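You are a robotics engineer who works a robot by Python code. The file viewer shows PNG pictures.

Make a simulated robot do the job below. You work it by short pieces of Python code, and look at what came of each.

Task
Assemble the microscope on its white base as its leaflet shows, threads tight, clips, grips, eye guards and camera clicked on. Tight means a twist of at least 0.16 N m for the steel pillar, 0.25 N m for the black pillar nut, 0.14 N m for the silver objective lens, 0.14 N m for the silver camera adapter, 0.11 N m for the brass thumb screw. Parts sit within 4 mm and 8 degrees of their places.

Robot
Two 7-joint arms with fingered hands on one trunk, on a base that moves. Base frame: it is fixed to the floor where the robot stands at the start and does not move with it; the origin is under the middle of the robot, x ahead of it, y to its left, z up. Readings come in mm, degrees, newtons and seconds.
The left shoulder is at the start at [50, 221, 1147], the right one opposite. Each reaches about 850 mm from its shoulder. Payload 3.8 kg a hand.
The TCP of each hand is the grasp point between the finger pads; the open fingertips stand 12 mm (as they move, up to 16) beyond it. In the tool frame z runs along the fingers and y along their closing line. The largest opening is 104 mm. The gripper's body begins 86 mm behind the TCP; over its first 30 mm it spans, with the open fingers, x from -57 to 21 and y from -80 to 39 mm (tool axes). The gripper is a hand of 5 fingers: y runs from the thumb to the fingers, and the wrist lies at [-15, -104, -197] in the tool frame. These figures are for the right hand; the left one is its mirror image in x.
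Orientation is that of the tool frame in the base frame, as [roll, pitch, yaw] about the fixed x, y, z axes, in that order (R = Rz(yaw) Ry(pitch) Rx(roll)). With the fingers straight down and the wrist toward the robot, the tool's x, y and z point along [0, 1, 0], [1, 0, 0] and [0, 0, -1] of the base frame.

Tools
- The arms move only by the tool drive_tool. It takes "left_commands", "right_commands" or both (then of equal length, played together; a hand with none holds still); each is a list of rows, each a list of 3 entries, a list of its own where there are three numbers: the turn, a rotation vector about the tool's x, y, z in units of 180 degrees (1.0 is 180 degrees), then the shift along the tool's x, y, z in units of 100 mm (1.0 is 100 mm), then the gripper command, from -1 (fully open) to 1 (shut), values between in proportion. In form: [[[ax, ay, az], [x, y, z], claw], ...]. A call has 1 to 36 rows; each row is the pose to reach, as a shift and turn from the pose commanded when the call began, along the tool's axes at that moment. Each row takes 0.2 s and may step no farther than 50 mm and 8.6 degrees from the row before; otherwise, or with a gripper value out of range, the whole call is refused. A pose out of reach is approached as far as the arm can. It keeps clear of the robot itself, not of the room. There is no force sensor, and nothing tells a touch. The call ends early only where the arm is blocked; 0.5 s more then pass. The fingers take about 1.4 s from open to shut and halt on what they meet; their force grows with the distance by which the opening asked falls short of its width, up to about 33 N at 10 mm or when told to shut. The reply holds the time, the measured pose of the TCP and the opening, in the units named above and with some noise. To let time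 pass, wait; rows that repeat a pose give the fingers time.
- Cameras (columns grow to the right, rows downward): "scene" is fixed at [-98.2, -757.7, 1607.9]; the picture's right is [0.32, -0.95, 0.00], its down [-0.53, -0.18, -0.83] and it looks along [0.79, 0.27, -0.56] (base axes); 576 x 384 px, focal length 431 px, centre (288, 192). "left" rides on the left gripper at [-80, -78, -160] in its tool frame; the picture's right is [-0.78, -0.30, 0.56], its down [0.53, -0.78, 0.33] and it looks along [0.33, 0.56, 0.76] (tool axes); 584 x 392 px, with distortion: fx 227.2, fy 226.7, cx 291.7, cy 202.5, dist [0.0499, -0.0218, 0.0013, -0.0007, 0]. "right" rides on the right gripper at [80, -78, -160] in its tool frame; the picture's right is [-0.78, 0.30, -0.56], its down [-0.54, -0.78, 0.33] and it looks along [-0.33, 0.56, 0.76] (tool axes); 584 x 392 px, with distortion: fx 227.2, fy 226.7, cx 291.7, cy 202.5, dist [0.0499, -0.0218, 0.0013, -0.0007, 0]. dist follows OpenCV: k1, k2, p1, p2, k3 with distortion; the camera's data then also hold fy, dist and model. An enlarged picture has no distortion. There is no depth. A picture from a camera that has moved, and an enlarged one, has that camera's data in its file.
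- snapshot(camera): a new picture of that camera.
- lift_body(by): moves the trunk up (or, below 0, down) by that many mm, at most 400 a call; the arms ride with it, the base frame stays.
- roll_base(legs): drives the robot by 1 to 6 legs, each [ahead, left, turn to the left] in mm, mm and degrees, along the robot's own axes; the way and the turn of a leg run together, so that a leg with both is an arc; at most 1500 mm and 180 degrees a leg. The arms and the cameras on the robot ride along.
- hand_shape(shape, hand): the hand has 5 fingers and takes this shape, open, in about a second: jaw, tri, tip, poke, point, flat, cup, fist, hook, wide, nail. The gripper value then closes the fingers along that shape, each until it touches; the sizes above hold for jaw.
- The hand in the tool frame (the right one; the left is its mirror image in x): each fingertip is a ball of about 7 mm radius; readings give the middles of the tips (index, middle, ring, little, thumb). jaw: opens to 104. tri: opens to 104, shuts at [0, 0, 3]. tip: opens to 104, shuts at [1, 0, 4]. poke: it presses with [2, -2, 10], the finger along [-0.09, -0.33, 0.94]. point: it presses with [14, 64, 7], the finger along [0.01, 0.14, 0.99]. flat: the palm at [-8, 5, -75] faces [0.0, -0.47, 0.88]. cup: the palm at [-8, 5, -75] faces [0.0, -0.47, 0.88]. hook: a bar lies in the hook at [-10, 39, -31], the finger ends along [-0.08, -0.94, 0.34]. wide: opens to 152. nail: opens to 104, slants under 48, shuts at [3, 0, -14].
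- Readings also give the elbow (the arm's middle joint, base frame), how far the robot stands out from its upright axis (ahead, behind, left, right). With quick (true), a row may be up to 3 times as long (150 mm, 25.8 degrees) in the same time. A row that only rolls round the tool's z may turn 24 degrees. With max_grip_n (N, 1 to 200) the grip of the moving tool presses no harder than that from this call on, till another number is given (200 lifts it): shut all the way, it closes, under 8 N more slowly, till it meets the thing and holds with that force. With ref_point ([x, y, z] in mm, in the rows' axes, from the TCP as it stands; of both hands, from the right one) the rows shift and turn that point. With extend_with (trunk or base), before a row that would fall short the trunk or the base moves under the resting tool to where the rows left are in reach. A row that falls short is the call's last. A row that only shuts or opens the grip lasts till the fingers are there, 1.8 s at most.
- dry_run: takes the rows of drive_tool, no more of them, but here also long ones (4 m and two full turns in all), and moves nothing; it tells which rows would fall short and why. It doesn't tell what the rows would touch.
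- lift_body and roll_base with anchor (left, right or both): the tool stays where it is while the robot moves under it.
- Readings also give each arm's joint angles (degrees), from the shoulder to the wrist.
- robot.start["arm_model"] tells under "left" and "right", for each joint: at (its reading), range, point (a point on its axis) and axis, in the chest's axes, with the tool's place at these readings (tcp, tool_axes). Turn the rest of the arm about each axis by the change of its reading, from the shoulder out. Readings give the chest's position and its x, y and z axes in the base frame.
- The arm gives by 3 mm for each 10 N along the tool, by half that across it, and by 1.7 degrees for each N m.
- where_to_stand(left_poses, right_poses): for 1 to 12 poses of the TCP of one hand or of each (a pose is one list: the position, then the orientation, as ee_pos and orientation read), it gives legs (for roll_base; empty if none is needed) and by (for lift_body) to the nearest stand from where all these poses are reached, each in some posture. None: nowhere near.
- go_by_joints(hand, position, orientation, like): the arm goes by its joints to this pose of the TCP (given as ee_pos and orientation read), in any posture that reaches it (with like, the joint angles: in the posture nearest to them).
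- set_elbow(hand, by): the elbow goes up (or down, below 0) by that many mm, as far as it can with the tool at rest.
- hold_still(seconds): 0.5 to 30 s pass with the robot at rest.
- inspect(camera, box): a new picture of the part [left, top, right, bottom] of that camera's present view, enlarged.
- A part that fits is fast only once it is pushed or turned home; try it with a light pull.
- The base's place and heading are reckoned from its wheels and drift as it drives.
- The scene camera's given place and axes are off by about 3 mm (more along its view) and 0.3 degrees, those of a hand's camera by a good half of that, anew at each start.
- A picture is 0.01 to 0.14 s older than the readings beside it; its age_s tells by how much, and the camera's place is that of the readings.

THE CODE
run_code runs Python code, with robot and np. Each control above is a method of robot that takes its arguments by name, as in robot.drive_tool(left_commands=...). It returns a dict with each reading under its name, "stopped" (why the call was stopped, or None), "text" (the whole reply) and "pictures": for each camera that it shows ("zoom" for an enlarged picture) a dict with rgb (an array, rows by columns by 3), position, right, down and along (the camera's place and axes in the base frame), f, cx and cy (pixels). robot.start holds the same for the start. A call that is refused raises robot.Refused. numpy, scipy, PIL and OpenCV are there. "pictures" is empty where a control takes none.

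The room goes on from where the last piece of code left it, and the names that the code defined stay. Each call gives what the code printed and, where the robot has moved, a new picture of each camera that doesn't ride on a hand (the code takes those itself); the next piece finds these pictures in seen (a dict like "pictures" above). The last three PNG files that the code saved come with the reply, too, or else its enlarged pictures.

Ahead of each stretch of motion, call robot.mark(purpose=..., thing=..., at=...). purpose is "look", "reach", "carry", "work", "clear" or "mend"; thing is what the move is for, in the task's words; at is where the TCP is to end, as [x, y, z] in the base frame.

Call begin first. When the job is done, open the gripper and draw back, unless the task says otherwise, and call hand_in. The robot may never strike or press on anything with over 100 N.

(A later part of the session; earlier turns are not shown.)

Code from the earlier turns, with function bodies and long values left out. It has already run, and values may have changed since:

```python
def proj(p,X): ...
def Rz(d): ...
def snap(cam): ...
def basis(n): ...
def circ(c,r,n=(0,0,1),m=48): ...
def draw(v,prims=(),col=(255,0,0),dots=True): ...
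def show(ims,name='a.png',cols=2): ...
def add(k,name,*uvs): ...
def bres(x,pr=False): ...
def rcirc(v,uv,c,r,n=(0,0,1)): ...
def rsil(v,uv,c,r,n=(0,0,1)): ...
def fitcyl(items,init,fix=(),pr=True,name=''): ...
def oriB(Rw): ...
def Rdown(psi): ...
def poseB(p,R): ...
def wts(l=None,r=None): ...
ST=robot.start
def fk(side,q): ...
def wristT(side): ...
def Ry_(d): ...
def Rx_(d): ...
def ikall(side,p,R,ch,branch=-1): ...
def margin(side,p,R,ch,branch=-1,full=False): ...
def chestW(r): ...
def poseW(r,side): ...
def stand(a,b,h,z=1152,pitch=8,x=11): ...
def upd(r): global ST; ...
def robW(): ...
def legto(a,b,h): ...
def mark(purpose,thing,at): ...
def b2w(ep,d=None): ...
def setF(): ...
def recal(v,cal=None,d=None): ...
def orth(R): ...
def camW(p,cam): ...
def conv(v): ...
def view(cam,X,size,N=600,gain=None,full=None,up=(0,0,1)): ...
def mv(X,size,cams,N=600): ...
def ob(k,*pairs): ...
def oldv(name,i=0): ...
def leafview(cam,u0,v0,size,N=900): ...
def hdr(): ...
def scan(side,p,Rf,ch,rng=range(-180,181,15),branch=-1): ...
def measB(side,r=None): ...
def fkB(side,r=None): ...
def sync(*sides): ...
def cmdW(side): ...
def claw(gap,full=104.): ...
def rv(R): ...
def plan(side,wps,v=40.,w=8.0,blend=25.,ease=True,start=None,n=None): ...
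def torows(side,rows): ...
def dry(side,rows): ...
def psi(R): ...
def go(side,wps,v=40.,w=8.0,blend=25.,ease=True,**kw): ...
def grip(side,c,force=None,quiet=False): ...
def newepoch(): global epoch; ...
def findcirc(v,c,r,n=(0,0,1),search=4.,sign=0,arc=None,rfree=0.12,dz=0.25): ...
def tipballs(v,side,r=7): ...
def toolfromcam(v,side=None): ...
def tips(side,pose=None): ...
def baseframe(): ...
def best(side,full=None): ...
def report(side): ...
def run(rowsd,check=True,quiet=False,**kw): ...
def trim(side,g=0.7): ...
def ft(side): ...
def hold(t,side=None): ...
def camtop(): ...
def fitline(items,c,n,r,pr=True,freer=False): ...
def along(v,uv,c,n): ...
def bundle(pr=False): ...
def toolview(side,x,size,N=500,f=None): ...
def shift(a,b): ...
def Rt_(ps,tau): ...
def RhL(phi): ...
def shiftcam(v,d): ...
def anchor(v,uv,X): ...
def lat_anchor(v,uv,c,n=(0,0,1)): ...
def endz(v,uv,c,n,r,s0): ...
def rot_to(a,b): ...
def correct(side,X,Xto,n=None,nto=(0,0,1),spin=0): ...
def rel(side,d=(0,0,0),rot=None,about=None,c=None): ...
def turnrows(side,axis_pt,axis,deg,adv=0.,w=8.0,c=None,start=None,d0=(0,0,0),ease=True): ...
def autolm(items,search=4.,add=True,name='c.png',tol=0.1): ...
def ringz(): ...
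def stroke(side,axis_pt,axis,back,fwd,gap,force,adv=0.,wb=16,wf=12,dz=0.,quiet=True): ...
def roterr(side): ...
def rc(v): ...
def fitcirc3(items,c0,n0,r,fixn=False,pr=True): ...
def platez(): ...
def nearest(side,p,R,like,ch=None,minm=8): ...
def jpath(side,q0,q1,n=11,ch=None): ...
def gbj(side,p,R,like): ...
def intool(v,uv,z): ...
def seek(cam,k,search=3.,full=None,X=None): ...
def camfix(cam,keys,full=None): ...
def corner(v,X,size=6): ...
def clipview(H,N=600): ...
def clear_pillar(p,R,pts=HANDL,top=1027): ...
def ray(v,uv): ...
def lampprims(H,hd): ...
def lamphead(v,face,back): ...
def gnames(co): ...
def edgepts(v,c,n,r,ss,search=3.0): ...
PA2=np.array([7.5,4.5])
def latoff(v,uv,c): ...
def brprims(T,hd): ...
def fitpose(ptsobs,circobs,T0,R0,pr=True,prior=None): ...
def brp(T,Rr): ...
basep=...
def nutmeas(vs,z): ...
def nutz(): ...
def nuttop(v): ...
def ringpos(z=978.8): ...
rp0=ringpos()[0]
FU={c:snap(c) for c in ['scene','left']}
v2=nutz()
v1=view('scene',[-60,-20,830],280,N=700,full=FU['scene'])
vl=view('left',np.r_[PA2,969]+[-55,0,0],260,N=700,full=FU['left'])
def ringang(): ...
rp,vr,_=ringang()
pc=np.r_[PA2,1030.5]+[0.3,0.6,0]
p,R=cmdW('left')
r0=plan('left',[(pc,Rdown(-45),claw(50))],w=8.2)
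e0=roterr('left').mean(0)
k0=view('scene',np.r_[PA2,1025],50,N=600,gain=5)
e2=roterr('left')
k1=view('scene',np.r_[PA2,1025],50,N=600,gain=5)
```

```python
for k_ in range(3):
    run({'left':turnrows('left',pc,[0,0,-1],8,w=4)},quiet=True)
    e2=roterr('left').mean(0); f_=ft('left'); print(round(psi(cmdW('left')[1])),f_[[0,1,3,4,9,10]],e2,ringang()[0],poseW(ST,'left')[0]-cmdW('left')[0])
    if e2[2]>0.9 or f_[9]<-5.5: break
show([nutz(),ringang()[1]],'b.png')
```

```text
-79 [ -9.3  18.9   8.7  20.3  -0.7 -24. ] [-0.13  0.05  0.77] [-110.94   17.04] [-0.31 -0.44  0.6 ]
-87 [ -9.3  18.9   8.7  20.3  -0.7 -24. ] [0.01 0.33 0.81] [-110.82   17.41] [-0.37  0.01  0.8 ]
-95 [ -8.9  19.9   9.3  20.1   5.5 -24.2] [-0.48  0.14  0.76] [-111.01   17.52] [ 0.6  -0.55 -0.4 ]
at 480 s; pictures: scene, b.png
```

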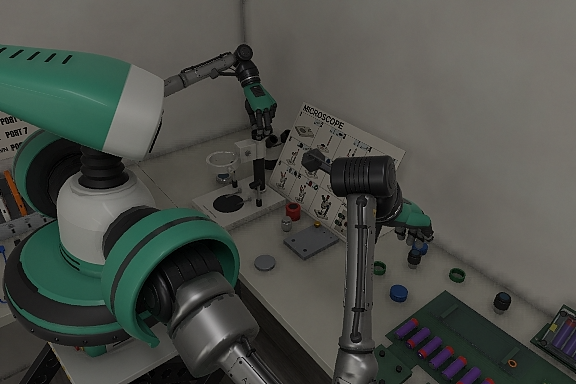

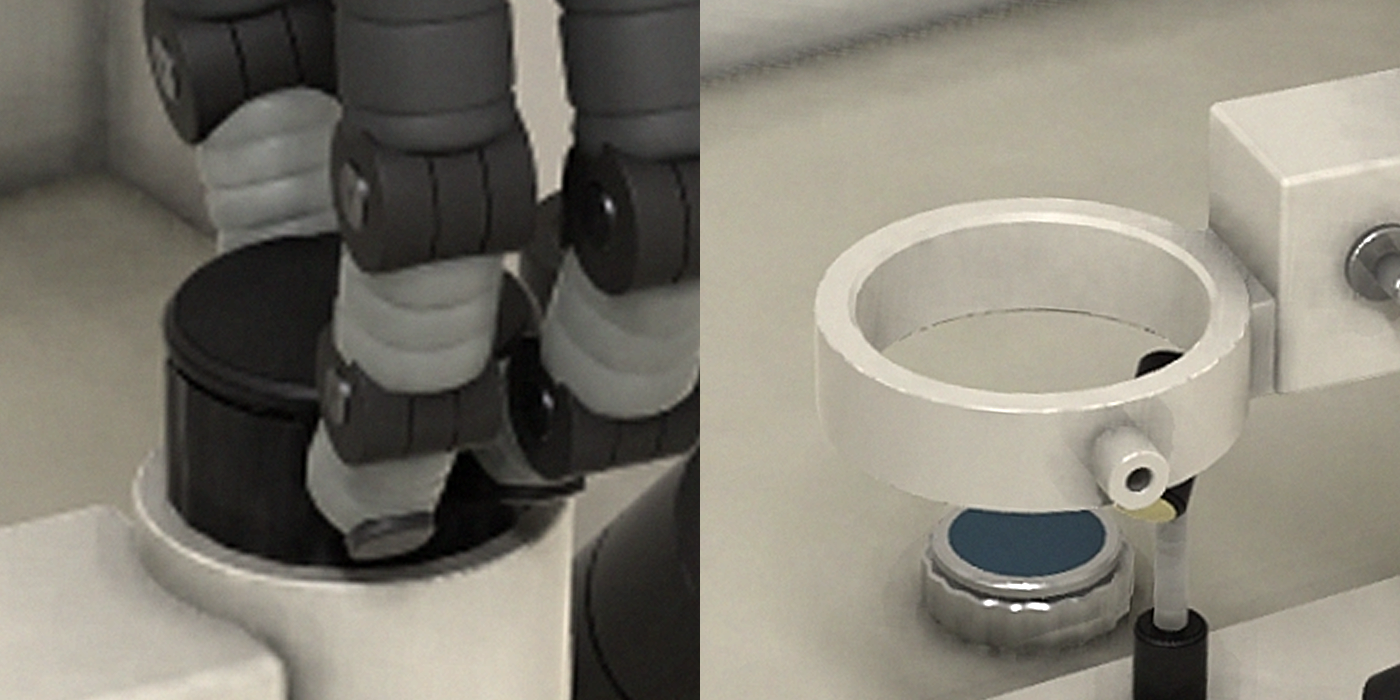

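```python
p,R=cmdW('left')
run({'left':[(p,R,claw(58))]},max_grip_n=14); e0=roterr('left').mean(0); print('unloaded',e0,ringang()[0])
pt=np.r_[PA2,1008.5]+[0.3,0.8,0]; Rt2=Rdown(-96)
mark('mend','focus arm',pt)
r0=plan('left',[(pt,Rt2,claw(58))],v=10); r0.append((pt,Rt2,1.0))
run({'left':r0}); e0=roterr('left').mean(0); print(ft('left'),e0,ringang()[0])
n0=view('left',np.r_[PA2,1025],60,N=700,gain=3.0); s0=view('scene',np.r_[PA2,1020],70,N=700,gain=3.0)
run({'left':turnrows('left',pt,[0,0,1],5,w=2)}); e1=roterr('left').mean(0); print(ft('left'),e1,ringang()[0])
n1=view('left',np.r_[PA2,1025],60,N=700,gain=3.0); s1=view('scene',np.r_[PA2,1020],70,N=700,gain=3.0)
show([n0,n1,s0,s1],'b.png')
```

```text
left t=481.3 cmd [   7.8    5.1 1030.5] psi -95.0 | read [ 0.46 -1.6  -0.3 ] cam [-0.17 -2.8   0.77] fk [ 0.5  -0.39 -0.61] rot [-0.4   0.22  0.04] gap 58.5 q [103.2, 36.4, -83.9, 43.1, 124.1, -100.0, -87.3] [' [10.0, -230.0]']
unloaded [-0.39  0.21  0.08] [-110.95   17.02]
left t=483.7 cmd [   7.8    5.3 1008.5] psi -96.0 | read [ 2.82 -0.84  0.4 ] cam [ 1.68 -1.41 -1.28] fk [ 2.29 -0.35  1.02] rot [-0.34  0.3   0.04] gap 37.5 q [100.9, 35.9, -83.6, 42.4, 123.3, -99.1, -89.6] [' [10.0, -240.0]']
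[ -8.8  23.9   3.9   9.1  24.5   4.   24.9  -6.9 -55.6   0.  -29.2   3.2] [-0.33  0.28  0.08] [-111.06   16.82]
left t=485.0 cmd [   7.8    5.3 1008.5] psi -91.0 | read [ 2.96 -0.14  0.3 ] cam [ 1.56 -2.33 -0.39] fk [ 2.45 -0.58  0.75] rot [-0.05  0.12 -0.01] gap 35.8 q [100.5, 39.0, -83.1, 47.7, 122.9, -95.1, -83.9] [' [20.0, -230.0]']
[ -8.8  23.9   3.9   9.4  23.    3.7  25.1  -6.  -64.7   2.4 -28.1   3.1] [-0.04  0.12 -0.  ] [-111.04   16.54]
at 485 s; pictures: scene, b.png
```

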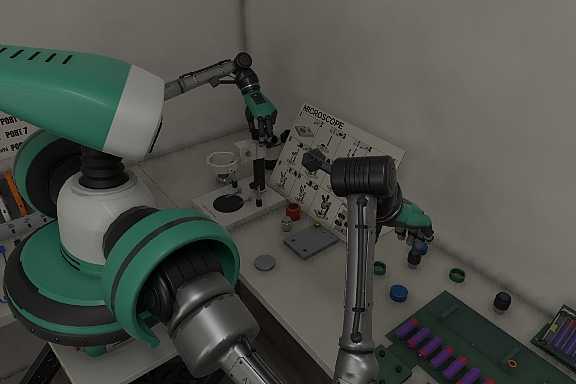

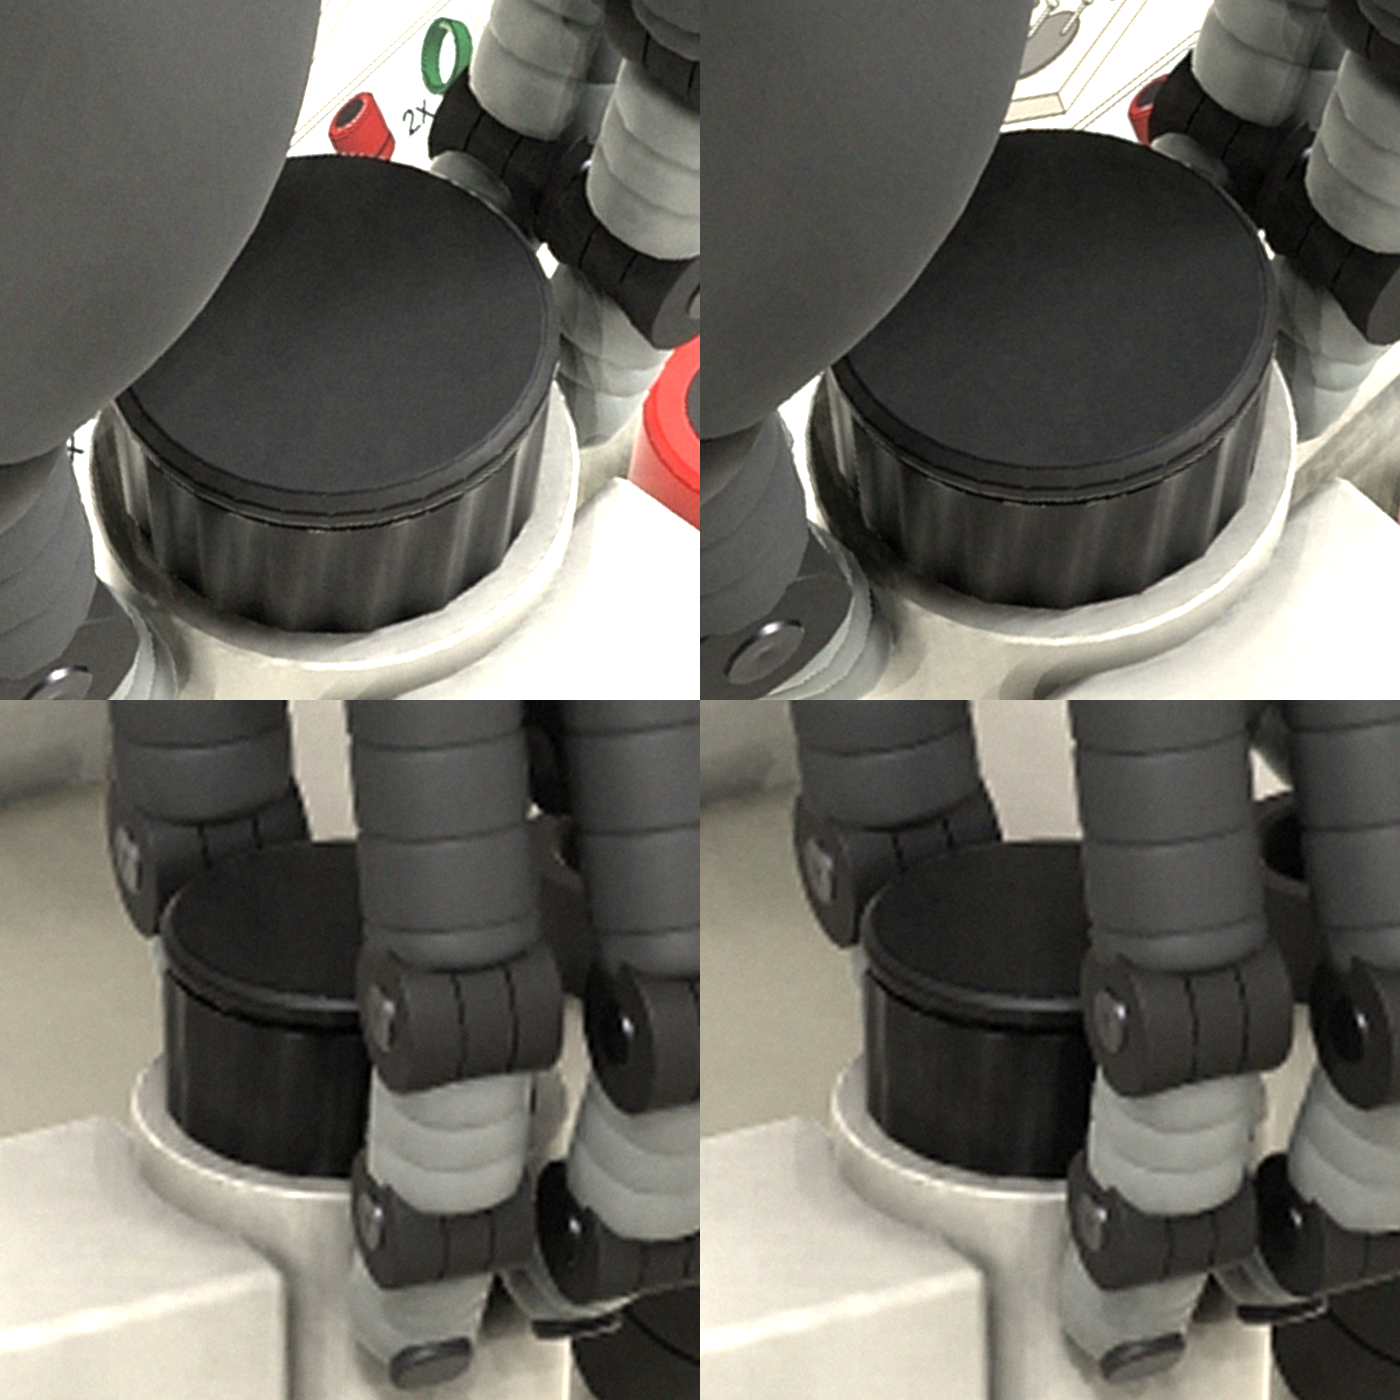

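```python
for k_ in range(3):
    run({'left':turnrows('left',pt,[0,0,1],5,w=2.5)},quiet=True)
    e2=roterr('left').mean(0); f_=ft('left'); rb=ringang()[0]; print(round(psi(cmdW('left')[1])),f_[[0,1,3,4,9,10]],e2,rb,poseW(ST,'left')[0]-cmdW('left')[0])
    if e2[2]<-0.3 or rb[1]<14: break
n2=view('left',np.r_[PA2,1025],60,N=700,gain=3.0); s2=view('scene',np.r_[PA2,1020],70,N=700,gain=3.0)
show([n1,n2,s1,s2],'b.png')
```

```text
-86 [ -9.7  23.7   8.   22.2   3.2 -27.5] [-0.21  0.2  -0.51] [-111.24   16.02] [ 4.21  0.33 -0.3 ]
at 486 s; pictures: scene, b.png
```

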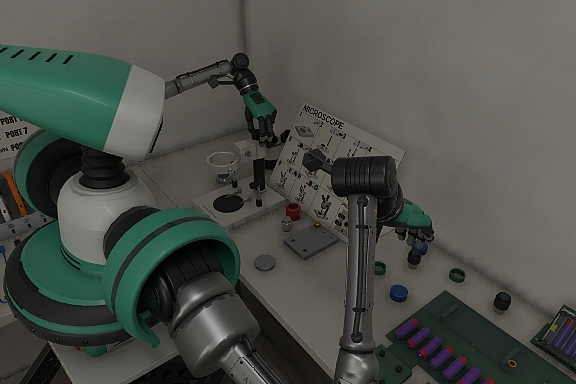

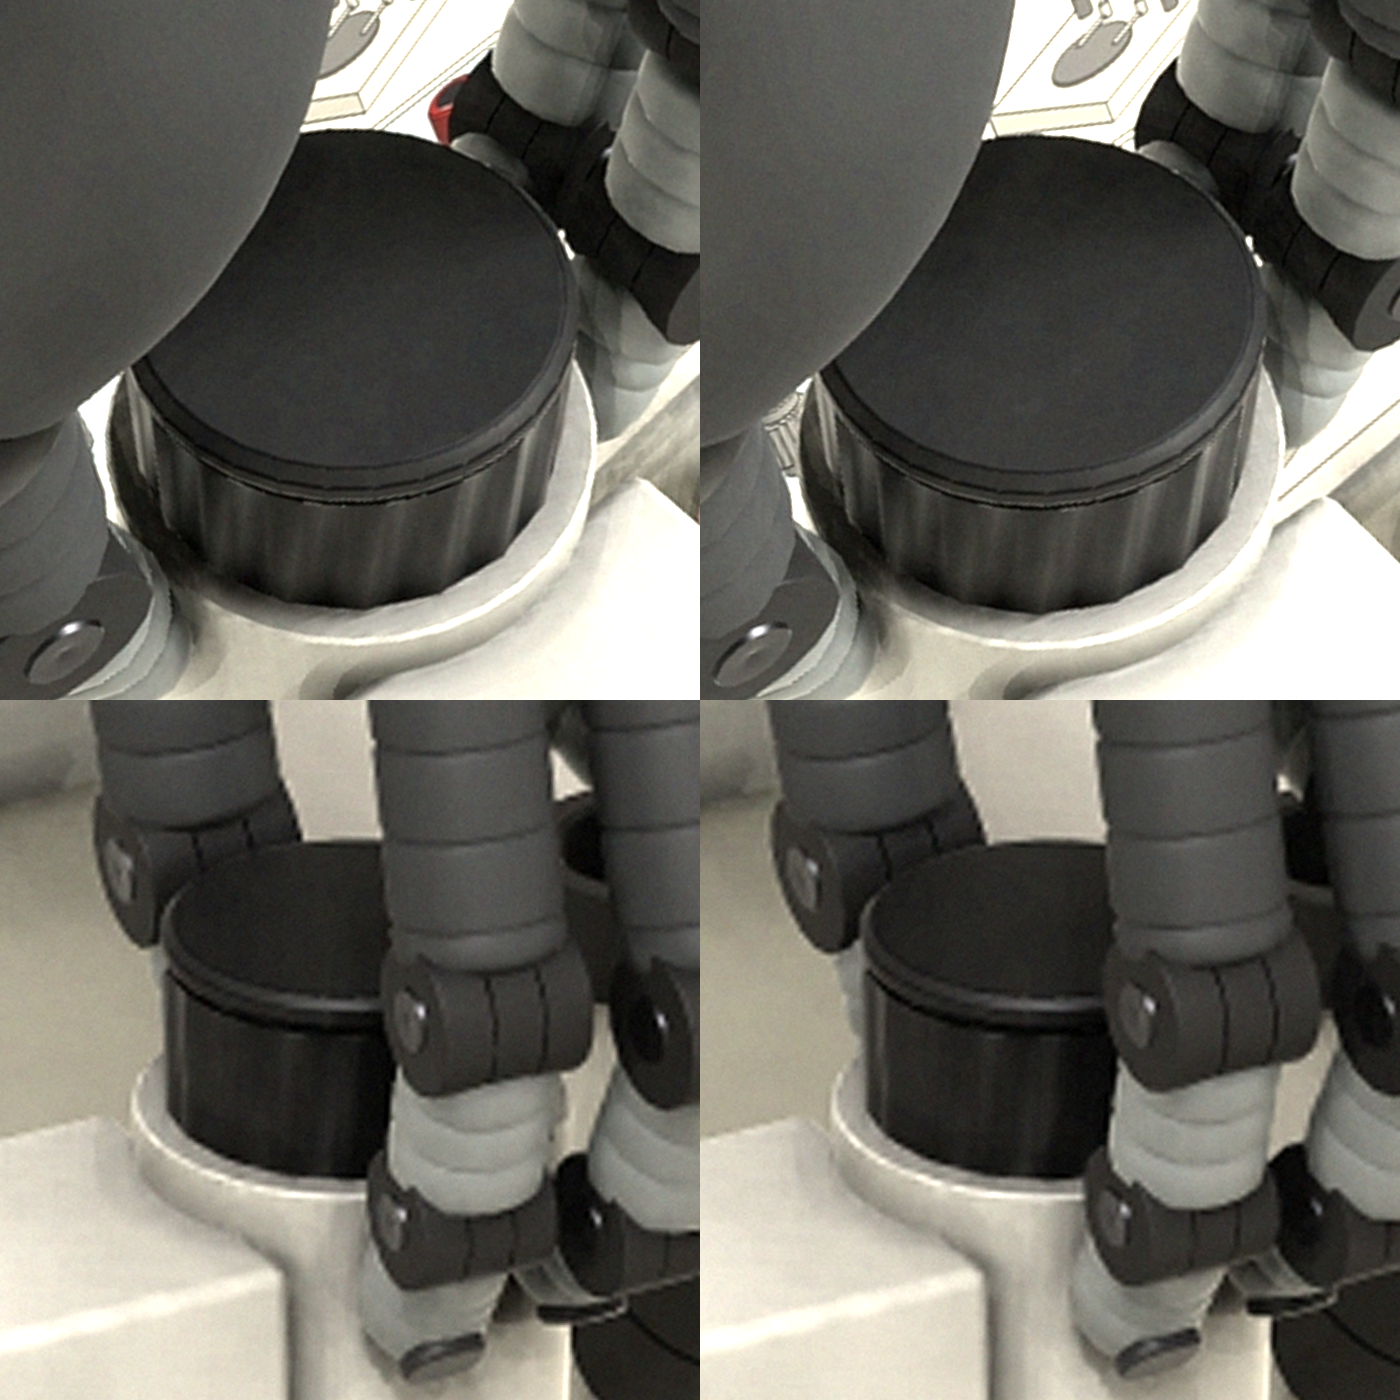

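```python
p,R=cmdW('left')
mark('mend','black pillar nut',pc)
r0=[(p,Rz(-5)@R,claw(58))]; r0+=plan('left',[(pc,Rdown(-88),claw(54))],v=10,start=r0[-1]); r0.append((pc,Rdown(-88),1.0))
run({'left':r0},max_grip_n=24); hold(0.8); print(ft('left'),roterr('left').mean(0),ringang()[0])
def knurl(z=1022,r=18.7):
    v=view('left',np.r_[PA2,1025],60,N=700,gain=3.0); c=findcirc(v,np.r_[PA2,1033.7],18.6,search=2.5)[0]
    from scipy.ndimage import map_coordinates as mc_
    e=v['position']-c; a0=np.degrees(np.arctan2(e[1],e[0])); an=np.arange(round(a0)-35,round(a0)+55,.5); g=v['rgb'].astype(float).mean(2); out=0
    for zz_ in (1019,1021,1023,1025,1027):
        uv=proj(v,np.c_[c[0]+r*np.cos(np.radians(an)),c[1]+r*np.sin(np.radians(an)),np.full(len(an),zz_)]); out=out+mc_(g,[uv[:,1]-.5,uv[:,0]-.5],order=1)
    out=out/5; out=out-np.polyval(np.polyfit(an,out,3),an); sp=[(abs(np.sum(out*np.exp(-1j*N_*np.radians(an)))),N_) for N_ in range(14,32)]
    return an,out,max(sp)[1],v
def kph(k,N_): return np.degrees(-np.angle(np.sum(k[1]*np.exp(-1j*N_*np.radians(k[0])))))/N_
K0=knurl(); NK=K0[2]; print(NK,kph(K0,NK))
for k_ in range(3):
    run({'left':turnrows('left',pc,[0,0,1],8,w=4)},quiet=True)
    e2=roterr('left').mean(0); f_=ft('left'); rb=ringang()[0]; K1=knurl(); print(round(psi(cmdW('left')[1])),f_[[0,1,3,4,9,10]],e2,rb,K1[2],kph(K1,NK).round(1))
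    if rb[1]<13 or abs(f_[9])>6: break
show([K0[3],K1[3]],'b.png')
```

```text
left t=489.2 cmd [   7.8    5.1 1030.5] psi -88.0 | read [1.99 0.25 0.9 ] cam [ 1.12 -0.18  2.2 ] fk [1.49 0.97 2.37] rot [-0.33  0.43  0.18] gap 27.9 q [102.0, 39.9, -81.3, 48.8, 122.2, -95.6, -79.4] [' [20.0, -220.0]']
[ -8.2  21.4   3.7   8.8  19.8   3.   24.7  -6.  -64.8   0.3 -23.7   3. ] [-0.31  0.38  0.22] [-111.19   16.31]
18 1.4073182276693177
-80 [ -9.8  19.8   8.1  19.9   3.3 -23.4] [-0.37  0.4  -0.01] [-111.19   15.69] 18 1.6
-72 [ -9.8  19.8   8.1  19.9   4.4 -24.3] [-0.15  0.32 -0.71] [-111.35   14.7 ] 18 3.5
-64 [ -7.9  19.6   8.7  19.4  -1.6 -24. ] [-0.35  0.23 -0.15] [-111.44   14.38] 19 2.8
at 493 s; pictures: scene, b.png
```

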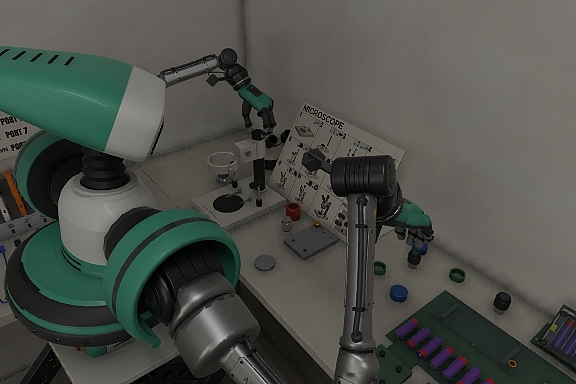

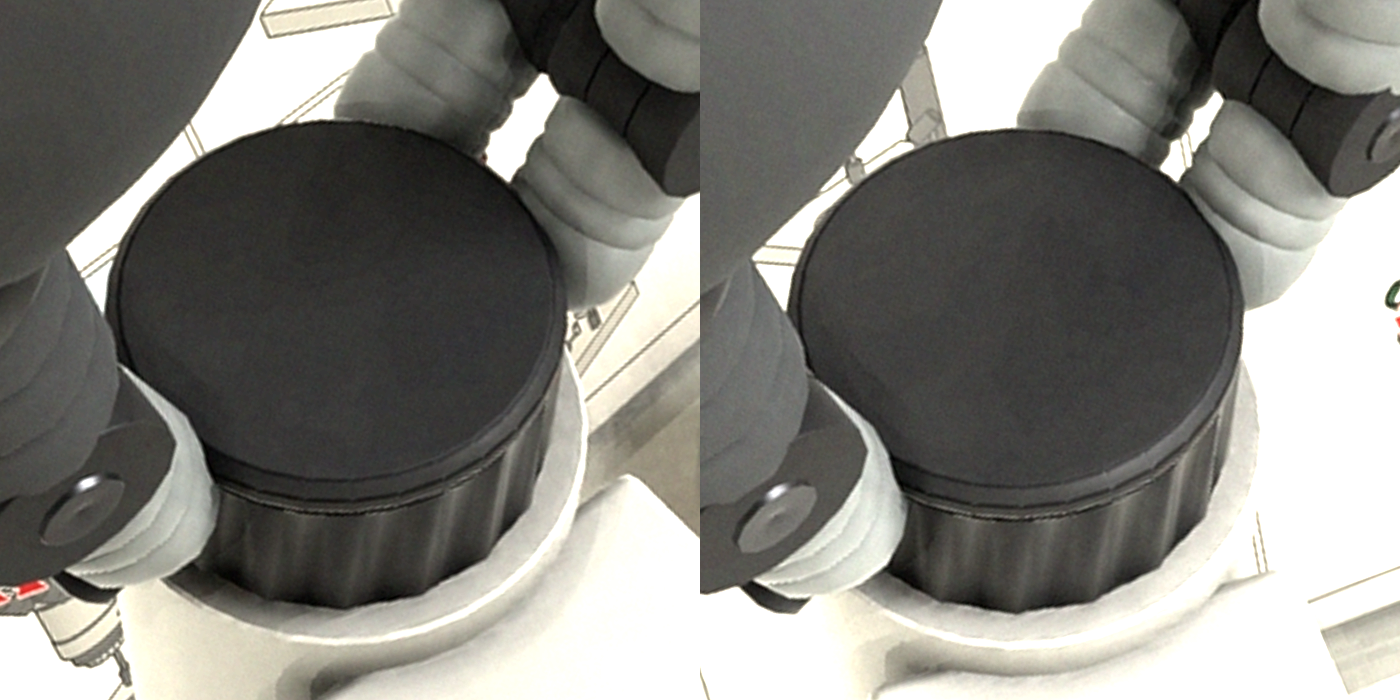

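```python
run({'left':turnrows('left',pc,[0,0,1],12,w=4)},quiet=True)
e2=roterr('left').mean(0); K1=knurl(); print(ft('left')[[0,1,3,4,9,10]],e2,ringang()[0],kph(K1,18).round(1))
p,R=cmdW('left')
mark('mend','focus arm',pt)
r0=[(p,R,claw(58))]; r0+=plan('left',[(p,Rdown(-85),claw(58)),(pt,Rdown(-92),claw(58))],v=10,w=10,start=r0[-1],blend=0); r0.append((pt,Rdown(-92),1.0))
run({'left':r0},max_grip_n=14); print(ft('left'),roterr('left').mean(0),ringang()[0]); print('knurl',kph(knurl(),18).round(1))
for k_ in range(2):
    run({'left':turnrows('left',pt,[0,0,1],4,w=2.5)},quiet=True)
    e2=roterr('left').mean(0); f_=ft('left'); rb=ringang()[0]; print(round(psi(cmdW('left')[1])),f_[[0,1,3,4,9,10]],e2,rb,kph(knurl(),18).round(1))
    if e2[2]<-0.3 or rb[1]<9: break
```

```text
[ -7.9  19.6   8.4  19.   -3.4 -24.3] [-0.26  0.13 -0.08] [-111.38   14.27] -1.0
left t=499.3 cmd [   7.8    5.3 1008.5] psi -92.0 | read [ 2.32 -0.09  0.7 ] cam [ 1.5  -1.47  0.5 ] fk [1.94 0.35 0.87] rot [-0.17  0.07  0.38] gap 36.1 q [100.8, 38.9, -82.7, 47.3, 122.9, -95.9, -84.4] [' [20.0, -230.0]']
[ -8.9  25.    3.8   9.1  24.3   2.9  24.8  -6.8 -60.1   0.  -27.4   2.8] [-0.19  0.05  0.39] [-111.17   15.19]
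knurl -2.4
-88 [ -9.3  24.3   9.1  24.3   1.2 -28. ] [-0.14  0.07  0.11] [-111.22   15.14] -1.7
-84 [ -9.3  24.3   9.1  24.3   2.1 -28.4] [-0.09  0.09 -0.2 ] [-111.27   14.92] -0.8
at 501 s; pictures: scene, 1453_zoom.png, 1458_zoom.png, 1460_zoom.png
```

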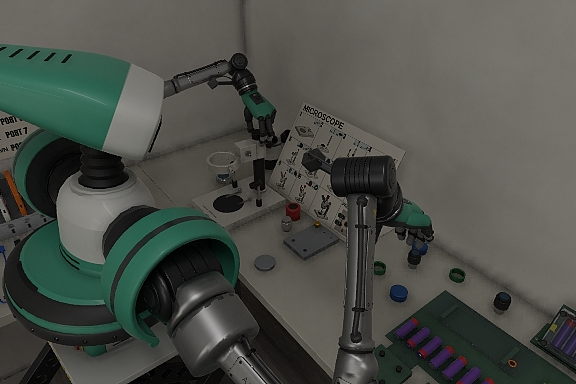

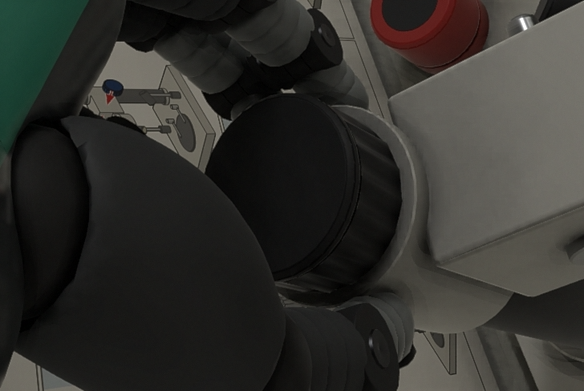

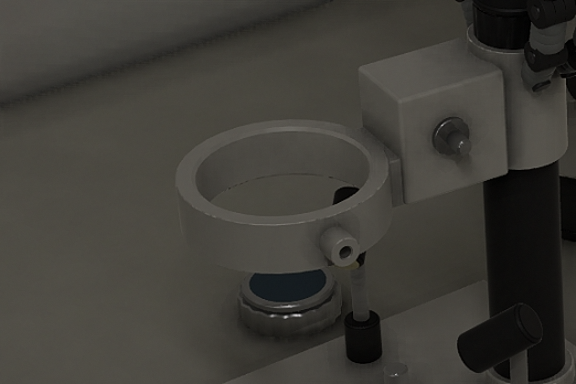

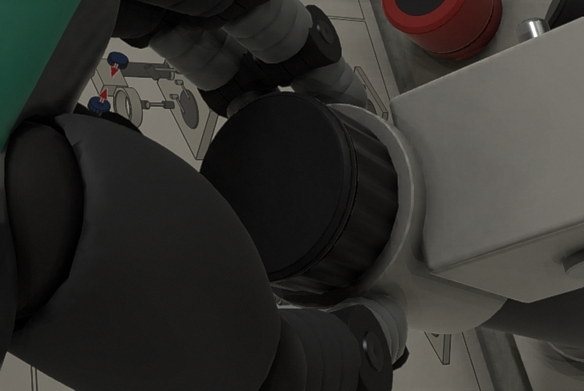

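```python
p,R=cmdW('left'); pt2=pt+[1.8,-0.3,0]
run({'left':[(pt2,R,1.0)]})
for k_ in range(3):
    run({'left':turnrows('left',pt2,[0,0,1],4,w=2.5)},quiet=True)
    e2=roterr('left').mean(0); f_=ft('left'); rb=ringang()[0]; K1=knurl(); print(round(psi(cmdW('left')[1])),f_[[0,1,3,4,9,10]],e2,rb,kph(K1,18).round(1),poseW(ST,'left')[0]-cmdW('left')[0])
    if e2[2]<-0.45 or rb[1]<9: break
show([K1[3],ringang()[1]],'b.png')
```

```text
left t=501.9 cmd [   9.6    5.  1008.5] psi -84.0 | read [ 0.27 -0.67  0.  ] cam [-0.67 -1.51  1.09] fk [0.53 0.27 1.05] rot [-0.16  0.06 -0.27] gap 35.0 q [100.2, 42.7, -83.2, 53.6, 122.8, -89.9, -76.7] [' [20.0, -220.0]']
-80 [ -9.3  24.3   8.8  22.8   0.  -27.8] [-0.17  0.2  -0.25] [-111.16   14.51] -1.7 [0.22 0.85 0.  ]
-76 [ -7.6  24.7   8.8  22.    0.9 -27.8] [-0.26  0.19 -0.32] [-111.31   14.38] -1.6 [ 1.44 -0.62  1.6 ]
-72 [ -7.6  24.7   9.4  21.4   0.9 -27.8] [-0.32 -0.12 -0.63] [-111.26   14.29] -1.5 [3.07 0.35 0.8 ]
at 505 s; pictures: scene, b.png
```

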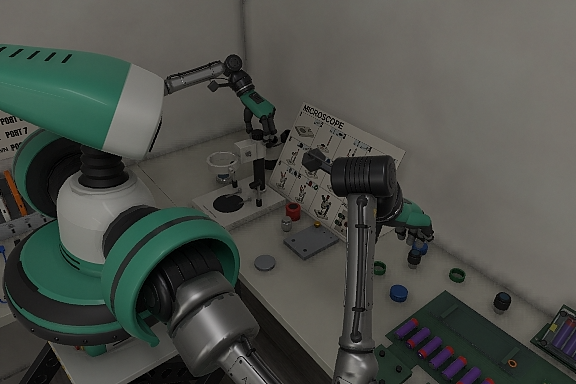

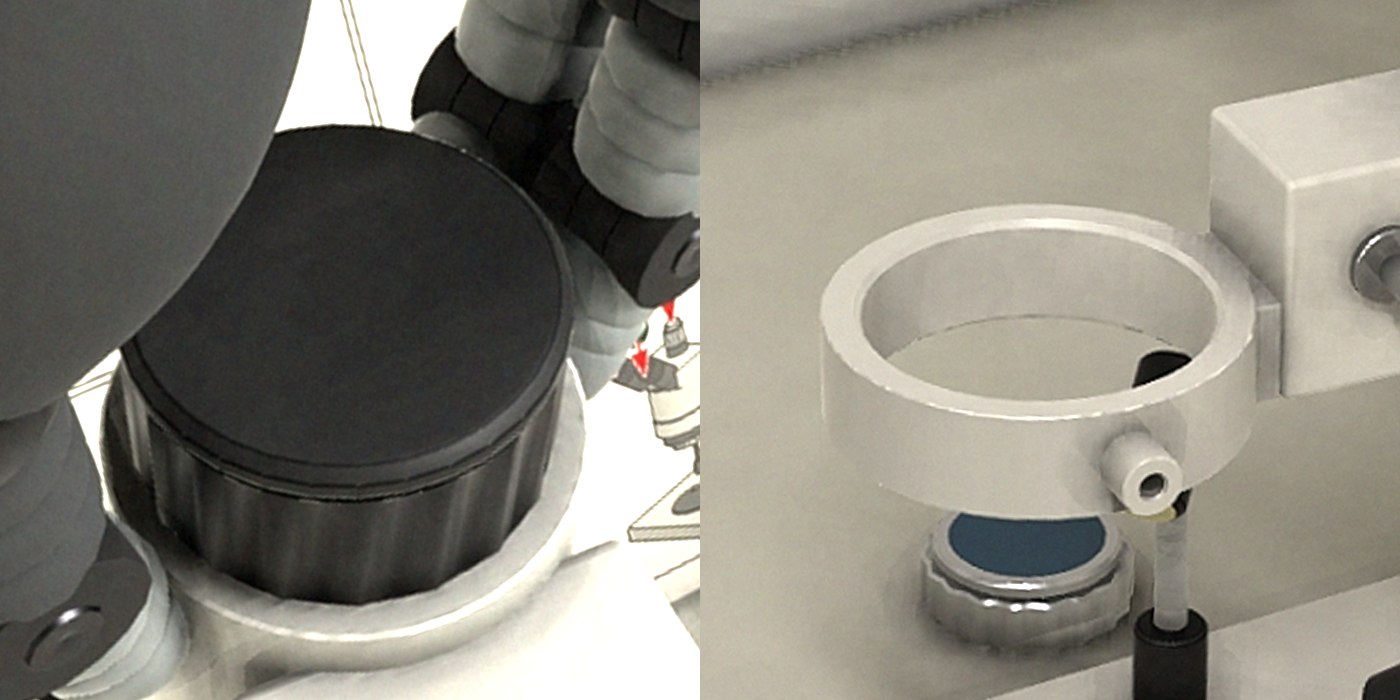

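```python
p,R=cmdW('left'); pc=np.r_[PA2,1031.5]+[0.3,0.4,0]
mark('mend','black pillar nut',pc)
r0=[(p,Rz(-4)@R,claw(58))]; r0+=plan('left',[(pc,Rdown(-90),claw(54))],v=10,start=r0[-1]); r0.append((pc,Rdown(-90),1.0))
run({'left':r0},max_grip_n=16); print(ft('left'),roterr('left').mean(0),ringang()[0],kph(knurl(),18).round(1))
for d_ in (12,12,106):
    run({'left':turnrows('left',pc,[0,0,1],d_,w=6 if d_<20 else 12)},quiet=True)
    e2=roterr('left').mean(0); f_=ft('left'); rb=ringang()[0]; K1=knurl(); print(round(psi(cmdW('left')[1])),f_[[0,1,3,4,9,10]],e2,rb,kph(K1,18).round(1),poseW(ST,'left')[0]-cmdW('left')[0])
    if abs(f_[9])>6: break
v2=nutz()
show([K1[3],v2],'b.png')
```

```text
left t=508.2 cmd [   7.8    4.9 1031.5] psi -90.0 | read [ 1.41  0.06 -0.5 ] cam [ 0.65 -1.26 -1.32] fk [ 1.42 -0.38  0.53] rot [-0.24  0.09  0.06] gap 29.2 q [102.6, 39.1, -83.4, 47.5, 123.7, -96.1, -82.0] [' [20.0, -230.0]']
[ -8.7  20.7   4.8   9.1  19.9   3.6  25.5  -7.5 -61.2  -1.  -23.8   3.3] [-0.26  0.09  0.08] [-111.39   14.4 ] -2.0
-78 [ -9.5  19.7   8.3  18.2   3.2 -25. ] [-0.29  0.24 -0.18] [-111.3    13.15] -1.0 [ 1.6  -0.41 -0.5 ]
-66 [ -8.1  20.6   9.4  18.9   0.5 -23.9] [-0.24  0.23 -0.27] [-111.42   12.78] -6.1 [ 3.54  0.64 -0.7 ]
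40 [ -8.1  20.6   9.9  19.9   0.5 -23.9] [-0.34 -0.33  0.29] [-112.28   10.1 ] 2.9 [ 0.58  2.4  -0.2 ]
at 513 s; pictures: scene, b.png
```

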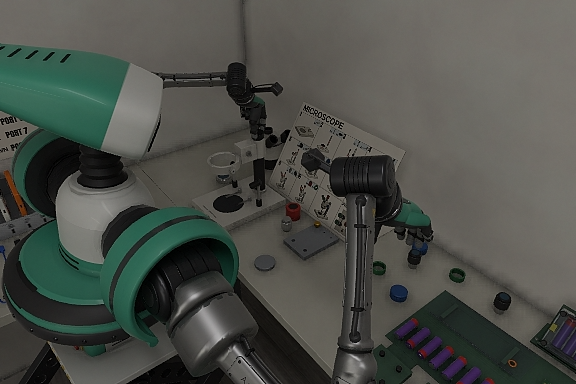

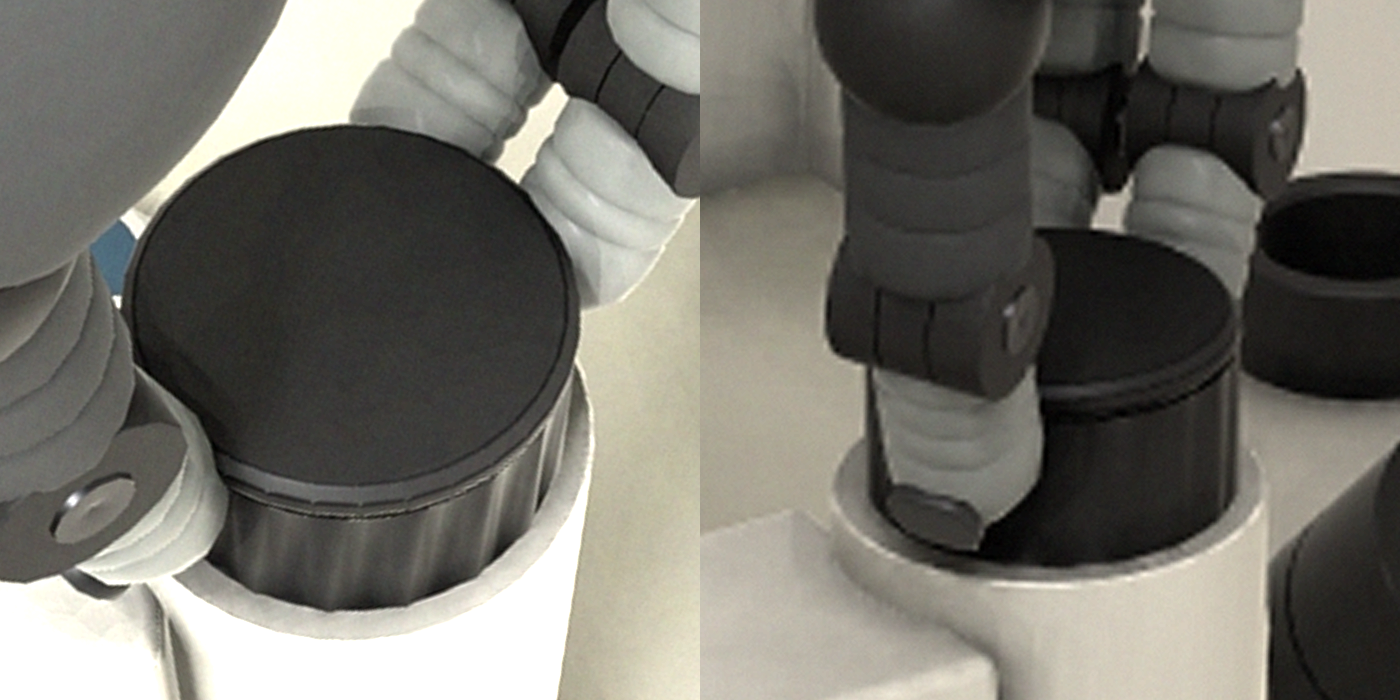

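```python
p,R=cmdW('left'); pt=np.r_[PA2,1009]+[0,-0.5,0]
mark('mend','focus arm',pt)
r0=[(p,R,claw(58))]; r0+=plan('left',[(p,Rdown(66),claw(58)),(pt,Rdown(70),claw(58))],v=10,w=10,start=r0[-1],blend=0); r0.append((pt,Rdown(70),1.0))
run({'left':r0},max_grip_n=12); print(ft('left'),roterr('left').mean(0),ringang()[0])
for k_ in range(1):
    run({'left':turnrows('left',pt,[0,0,1],6,w=2.5)},quiet=True)
    e2=roterr('left').mean(0); f_=ft('left'); rb=ringang()[0]; print(round(psi(cmdW('left')[1])),f_[[0,1,3,4,9,10]],e2,rb,poseW(ST,'left')[0]-cmdW('left')[0])
show([nutz(),ringang()[1]],'b.png')
```

```text
left t=517.8 cmd [   7.5    4.  1009. ] psi 70.0 | read [ 2.48 -0.56 -0.3 ] cam [1.08 0.21 0.21] fk [ 0.59 -1.84 -1.02] rot [-0.22 -0.02  0.32] gap 38.4 q [113.7, 40.3, -102.4, 87.7, 67.2, -100.7, 107.6] [' [180.0, -70.0]']
[ -9.5  27.    3.8   8.5  29.4   3.8  25.   -7.  -60.5   0.5 -24.5   3.4] [-0.25 -0.03  0.3 ] [-112.16   10.17]
76 [ -9.   25.8   8.5  29.4   1.8 -24.6] [-0.25  0.04 -0.22] [-112.3     8.91] [ 2.51 -1.51 -0.3 ]
at 519 s; pictures: scene, b.png
```

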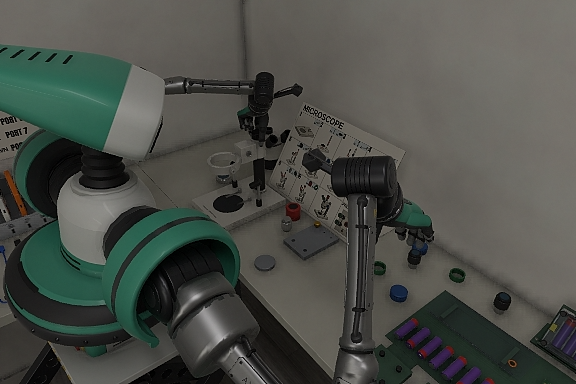

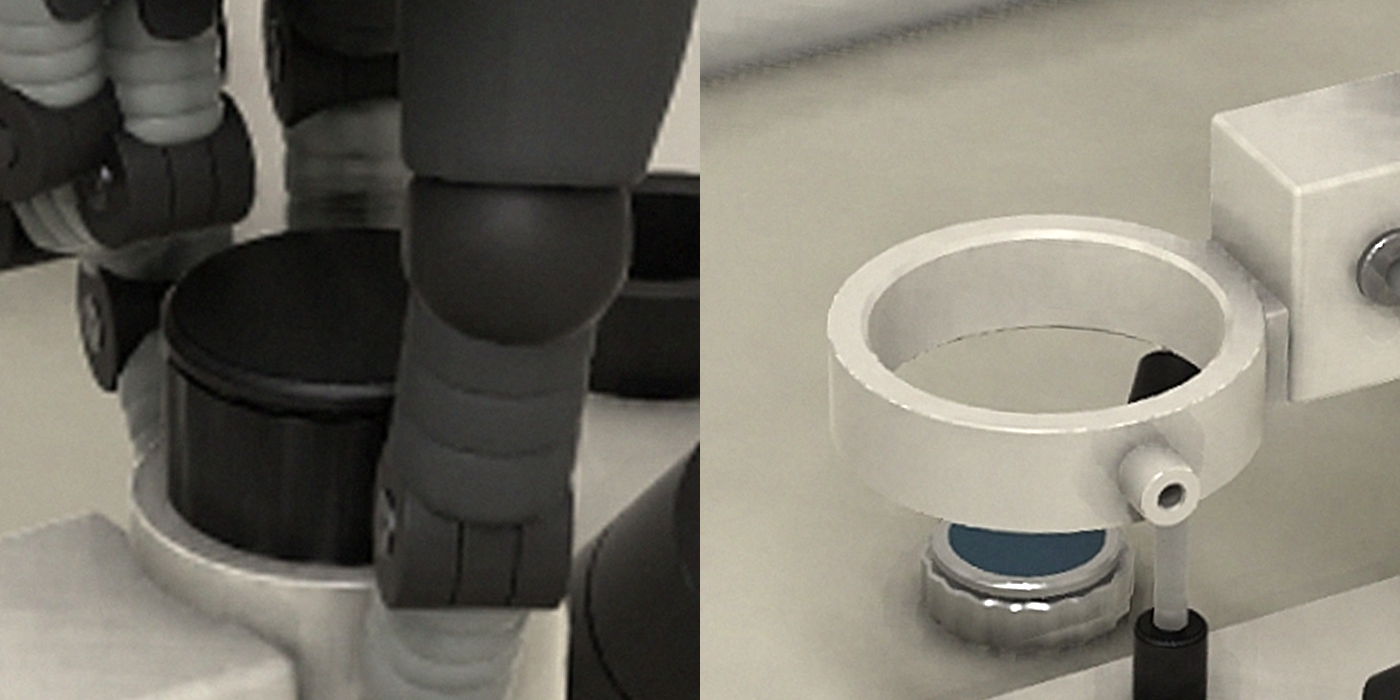

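```python
p,R=cmdW('left'); pt=p+[1.2,-0.6,0]
rows=turnrows('left',p,[0,0,1],5,w=2.5,d0=(1.2,-0.6,0))
run({'left':rows},quiet=True)
e2=roterr('left').mean(0); f_=ft('left'); rb=ringang()[0]; print(round(psi(cmdW('left')[1])),f_[[0,1,3,4,9,10]],e2,rb,poseW(ST,'left')[0]-cmdW('left')[0],kph(knurl(),18).round(1))
show([nutz(),ringang()[1],view('left',np.r_[PA2,1010],110,N=700)],'b.png')
```

```text
81 [ -9.   25.8   9.1  28.5   0.3 -25. ] [-0.1   0.09 -0.05] [-111.91   -3.5 ] [ 1.17 -0.52 -0.5 ] 4.4
at 520 s; pictures: scene, b.png
```

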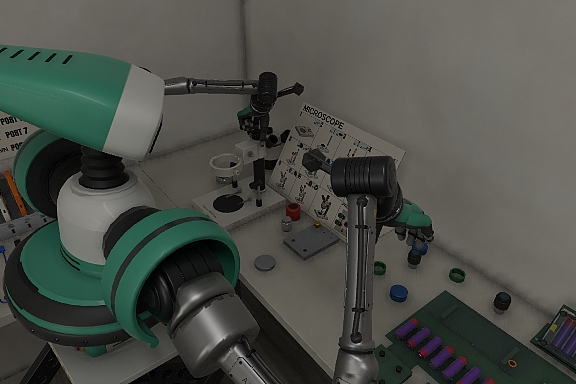

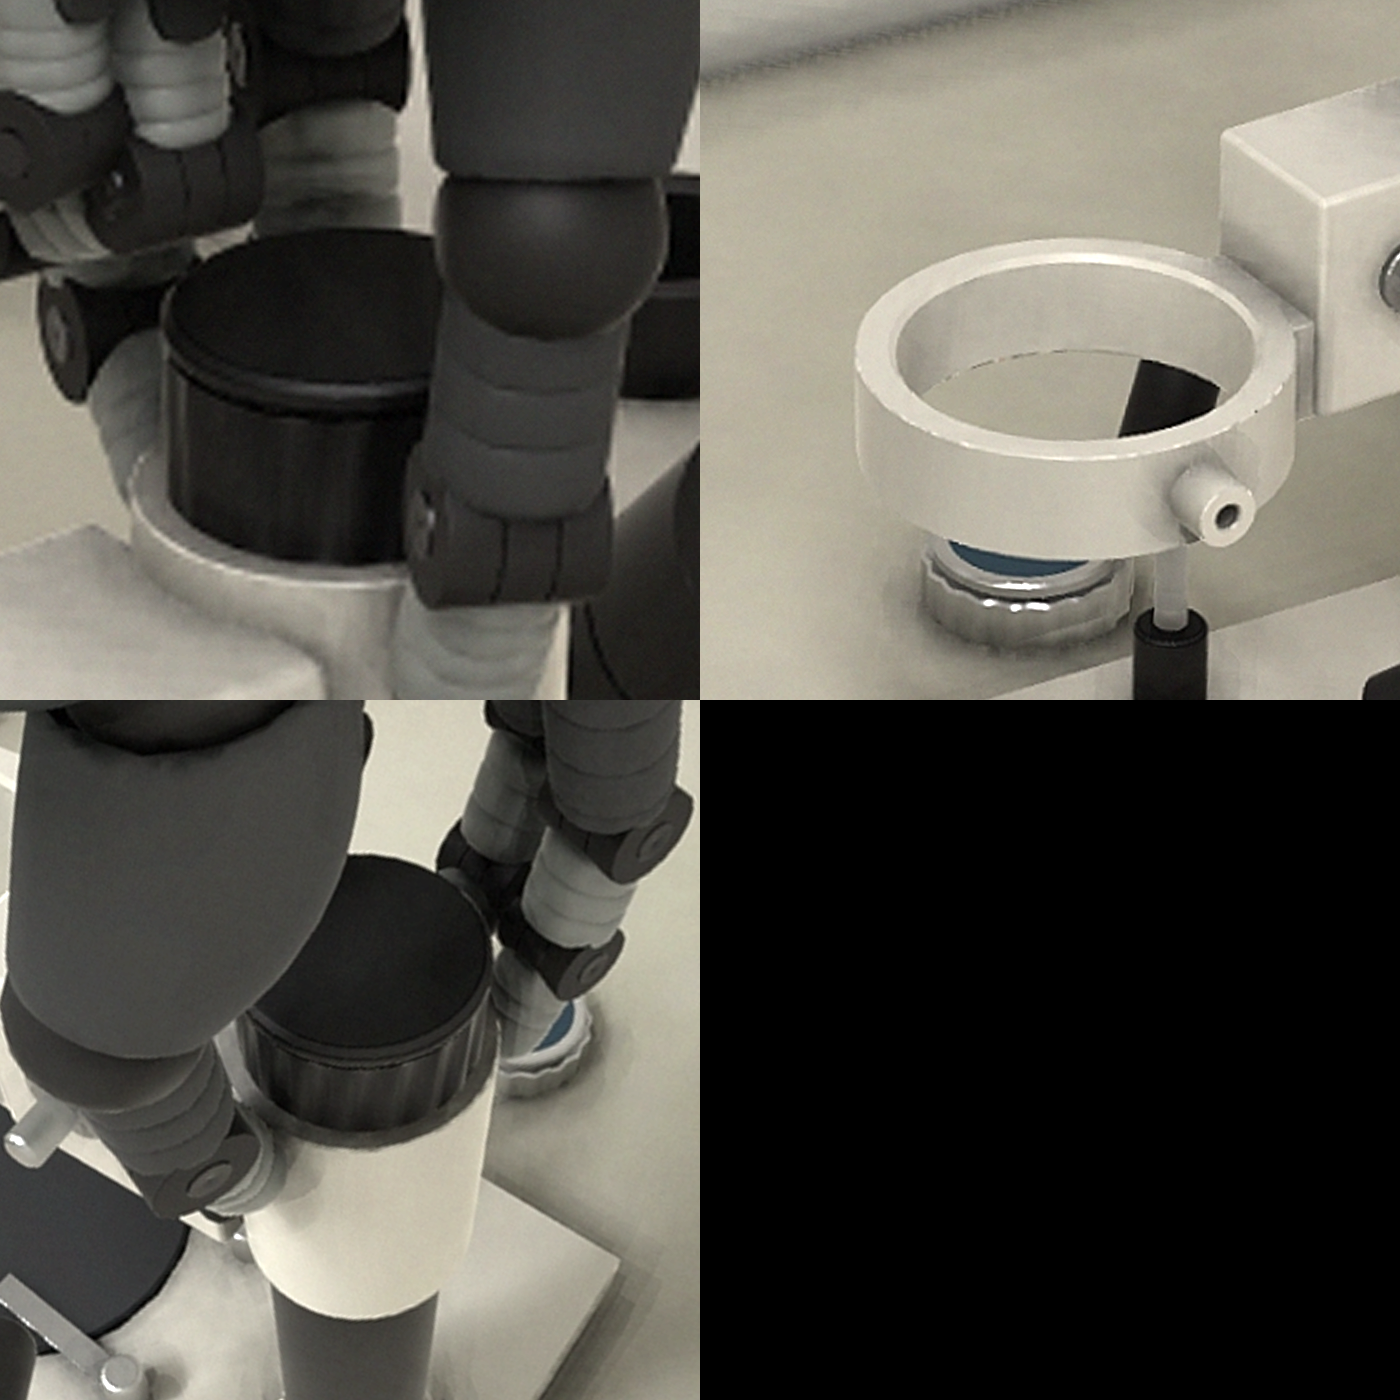

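```python
p,R=cmdW('left'); pc=np.r_[PA2,1031.5]+[0.8,-0.3,0]
mark('work','black pillar nut',pc)
r0=[(p,R,claw(58))]; r0+=plan('left',[(pc,Rdown(80),claw(54))],v=10,start=r0[-1]); r0.append((pc,Rdown(80),1.0))
run({'left':r0},max_grip_n=20); print(ft('left'),roterr('left').mean(0),ringang()[0],kph(knurl(),18).round(1))
for d_ in (90,30,20):
    run({'left':turnrows('left',cmdW('left')[0],[0,0,-1],d_,w=8 if d_<40 else 14,d0=(-0.2,0.25,0))},quiet=True)
    e2=roterr('left').mean(0); f_=ft('left'); rb=ringang()[0]; K1=knurl(); print(round(psi(cmdW('left')[1])),f_[[0,1,3,4,9,10]],e2,rb,kph(K1,18).round(1),poseW(ST,'left')[0]-cmdW('left')[0])
    if abs(f_[9])>5 or rb[1]>3 or e2[2]>.7: break
show([K1[3],ringang()[1]],'b.png')
```

```text
left t=524.0 cmd [   8.3    4.2 1031.5] psi 80.0 | read [2.21 0.79 0.  ] cam [ 2.3  -1.44 -0.78] fk [1.02 0.73 0.12] rot [-0.06  0.14  0.24] gap 30.8 q [115.7, 36.1, -102.2, 81.1, 70.6, -107.0, 112.6] [' [190.0, -60.0]']
[ -8.8  22.    3.6   9.2  22.5   4.2  25.1  -6.8 -60.6  -1.1 -21.3   2.5] [-0.06  0.13  0.22] [-112.08   -3.  ] -0.4
-10 [ -8.1  21.2   9.   20.5  -2.3 -24. ] [ 0.07 -0.06  0.24] [-111.62    2.4 ] -8.5 [ 0.8   1.15 -0.7 ]
-40 [ -8.1  21.2   9.   20.5  -2.3 -24. ] [-0.24 -0.15  0.52] [-111.45    3.79] 1.2 [ 0.36 -0.48 -0.7 ]
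at 527 s; pictures: scene, b.png
```

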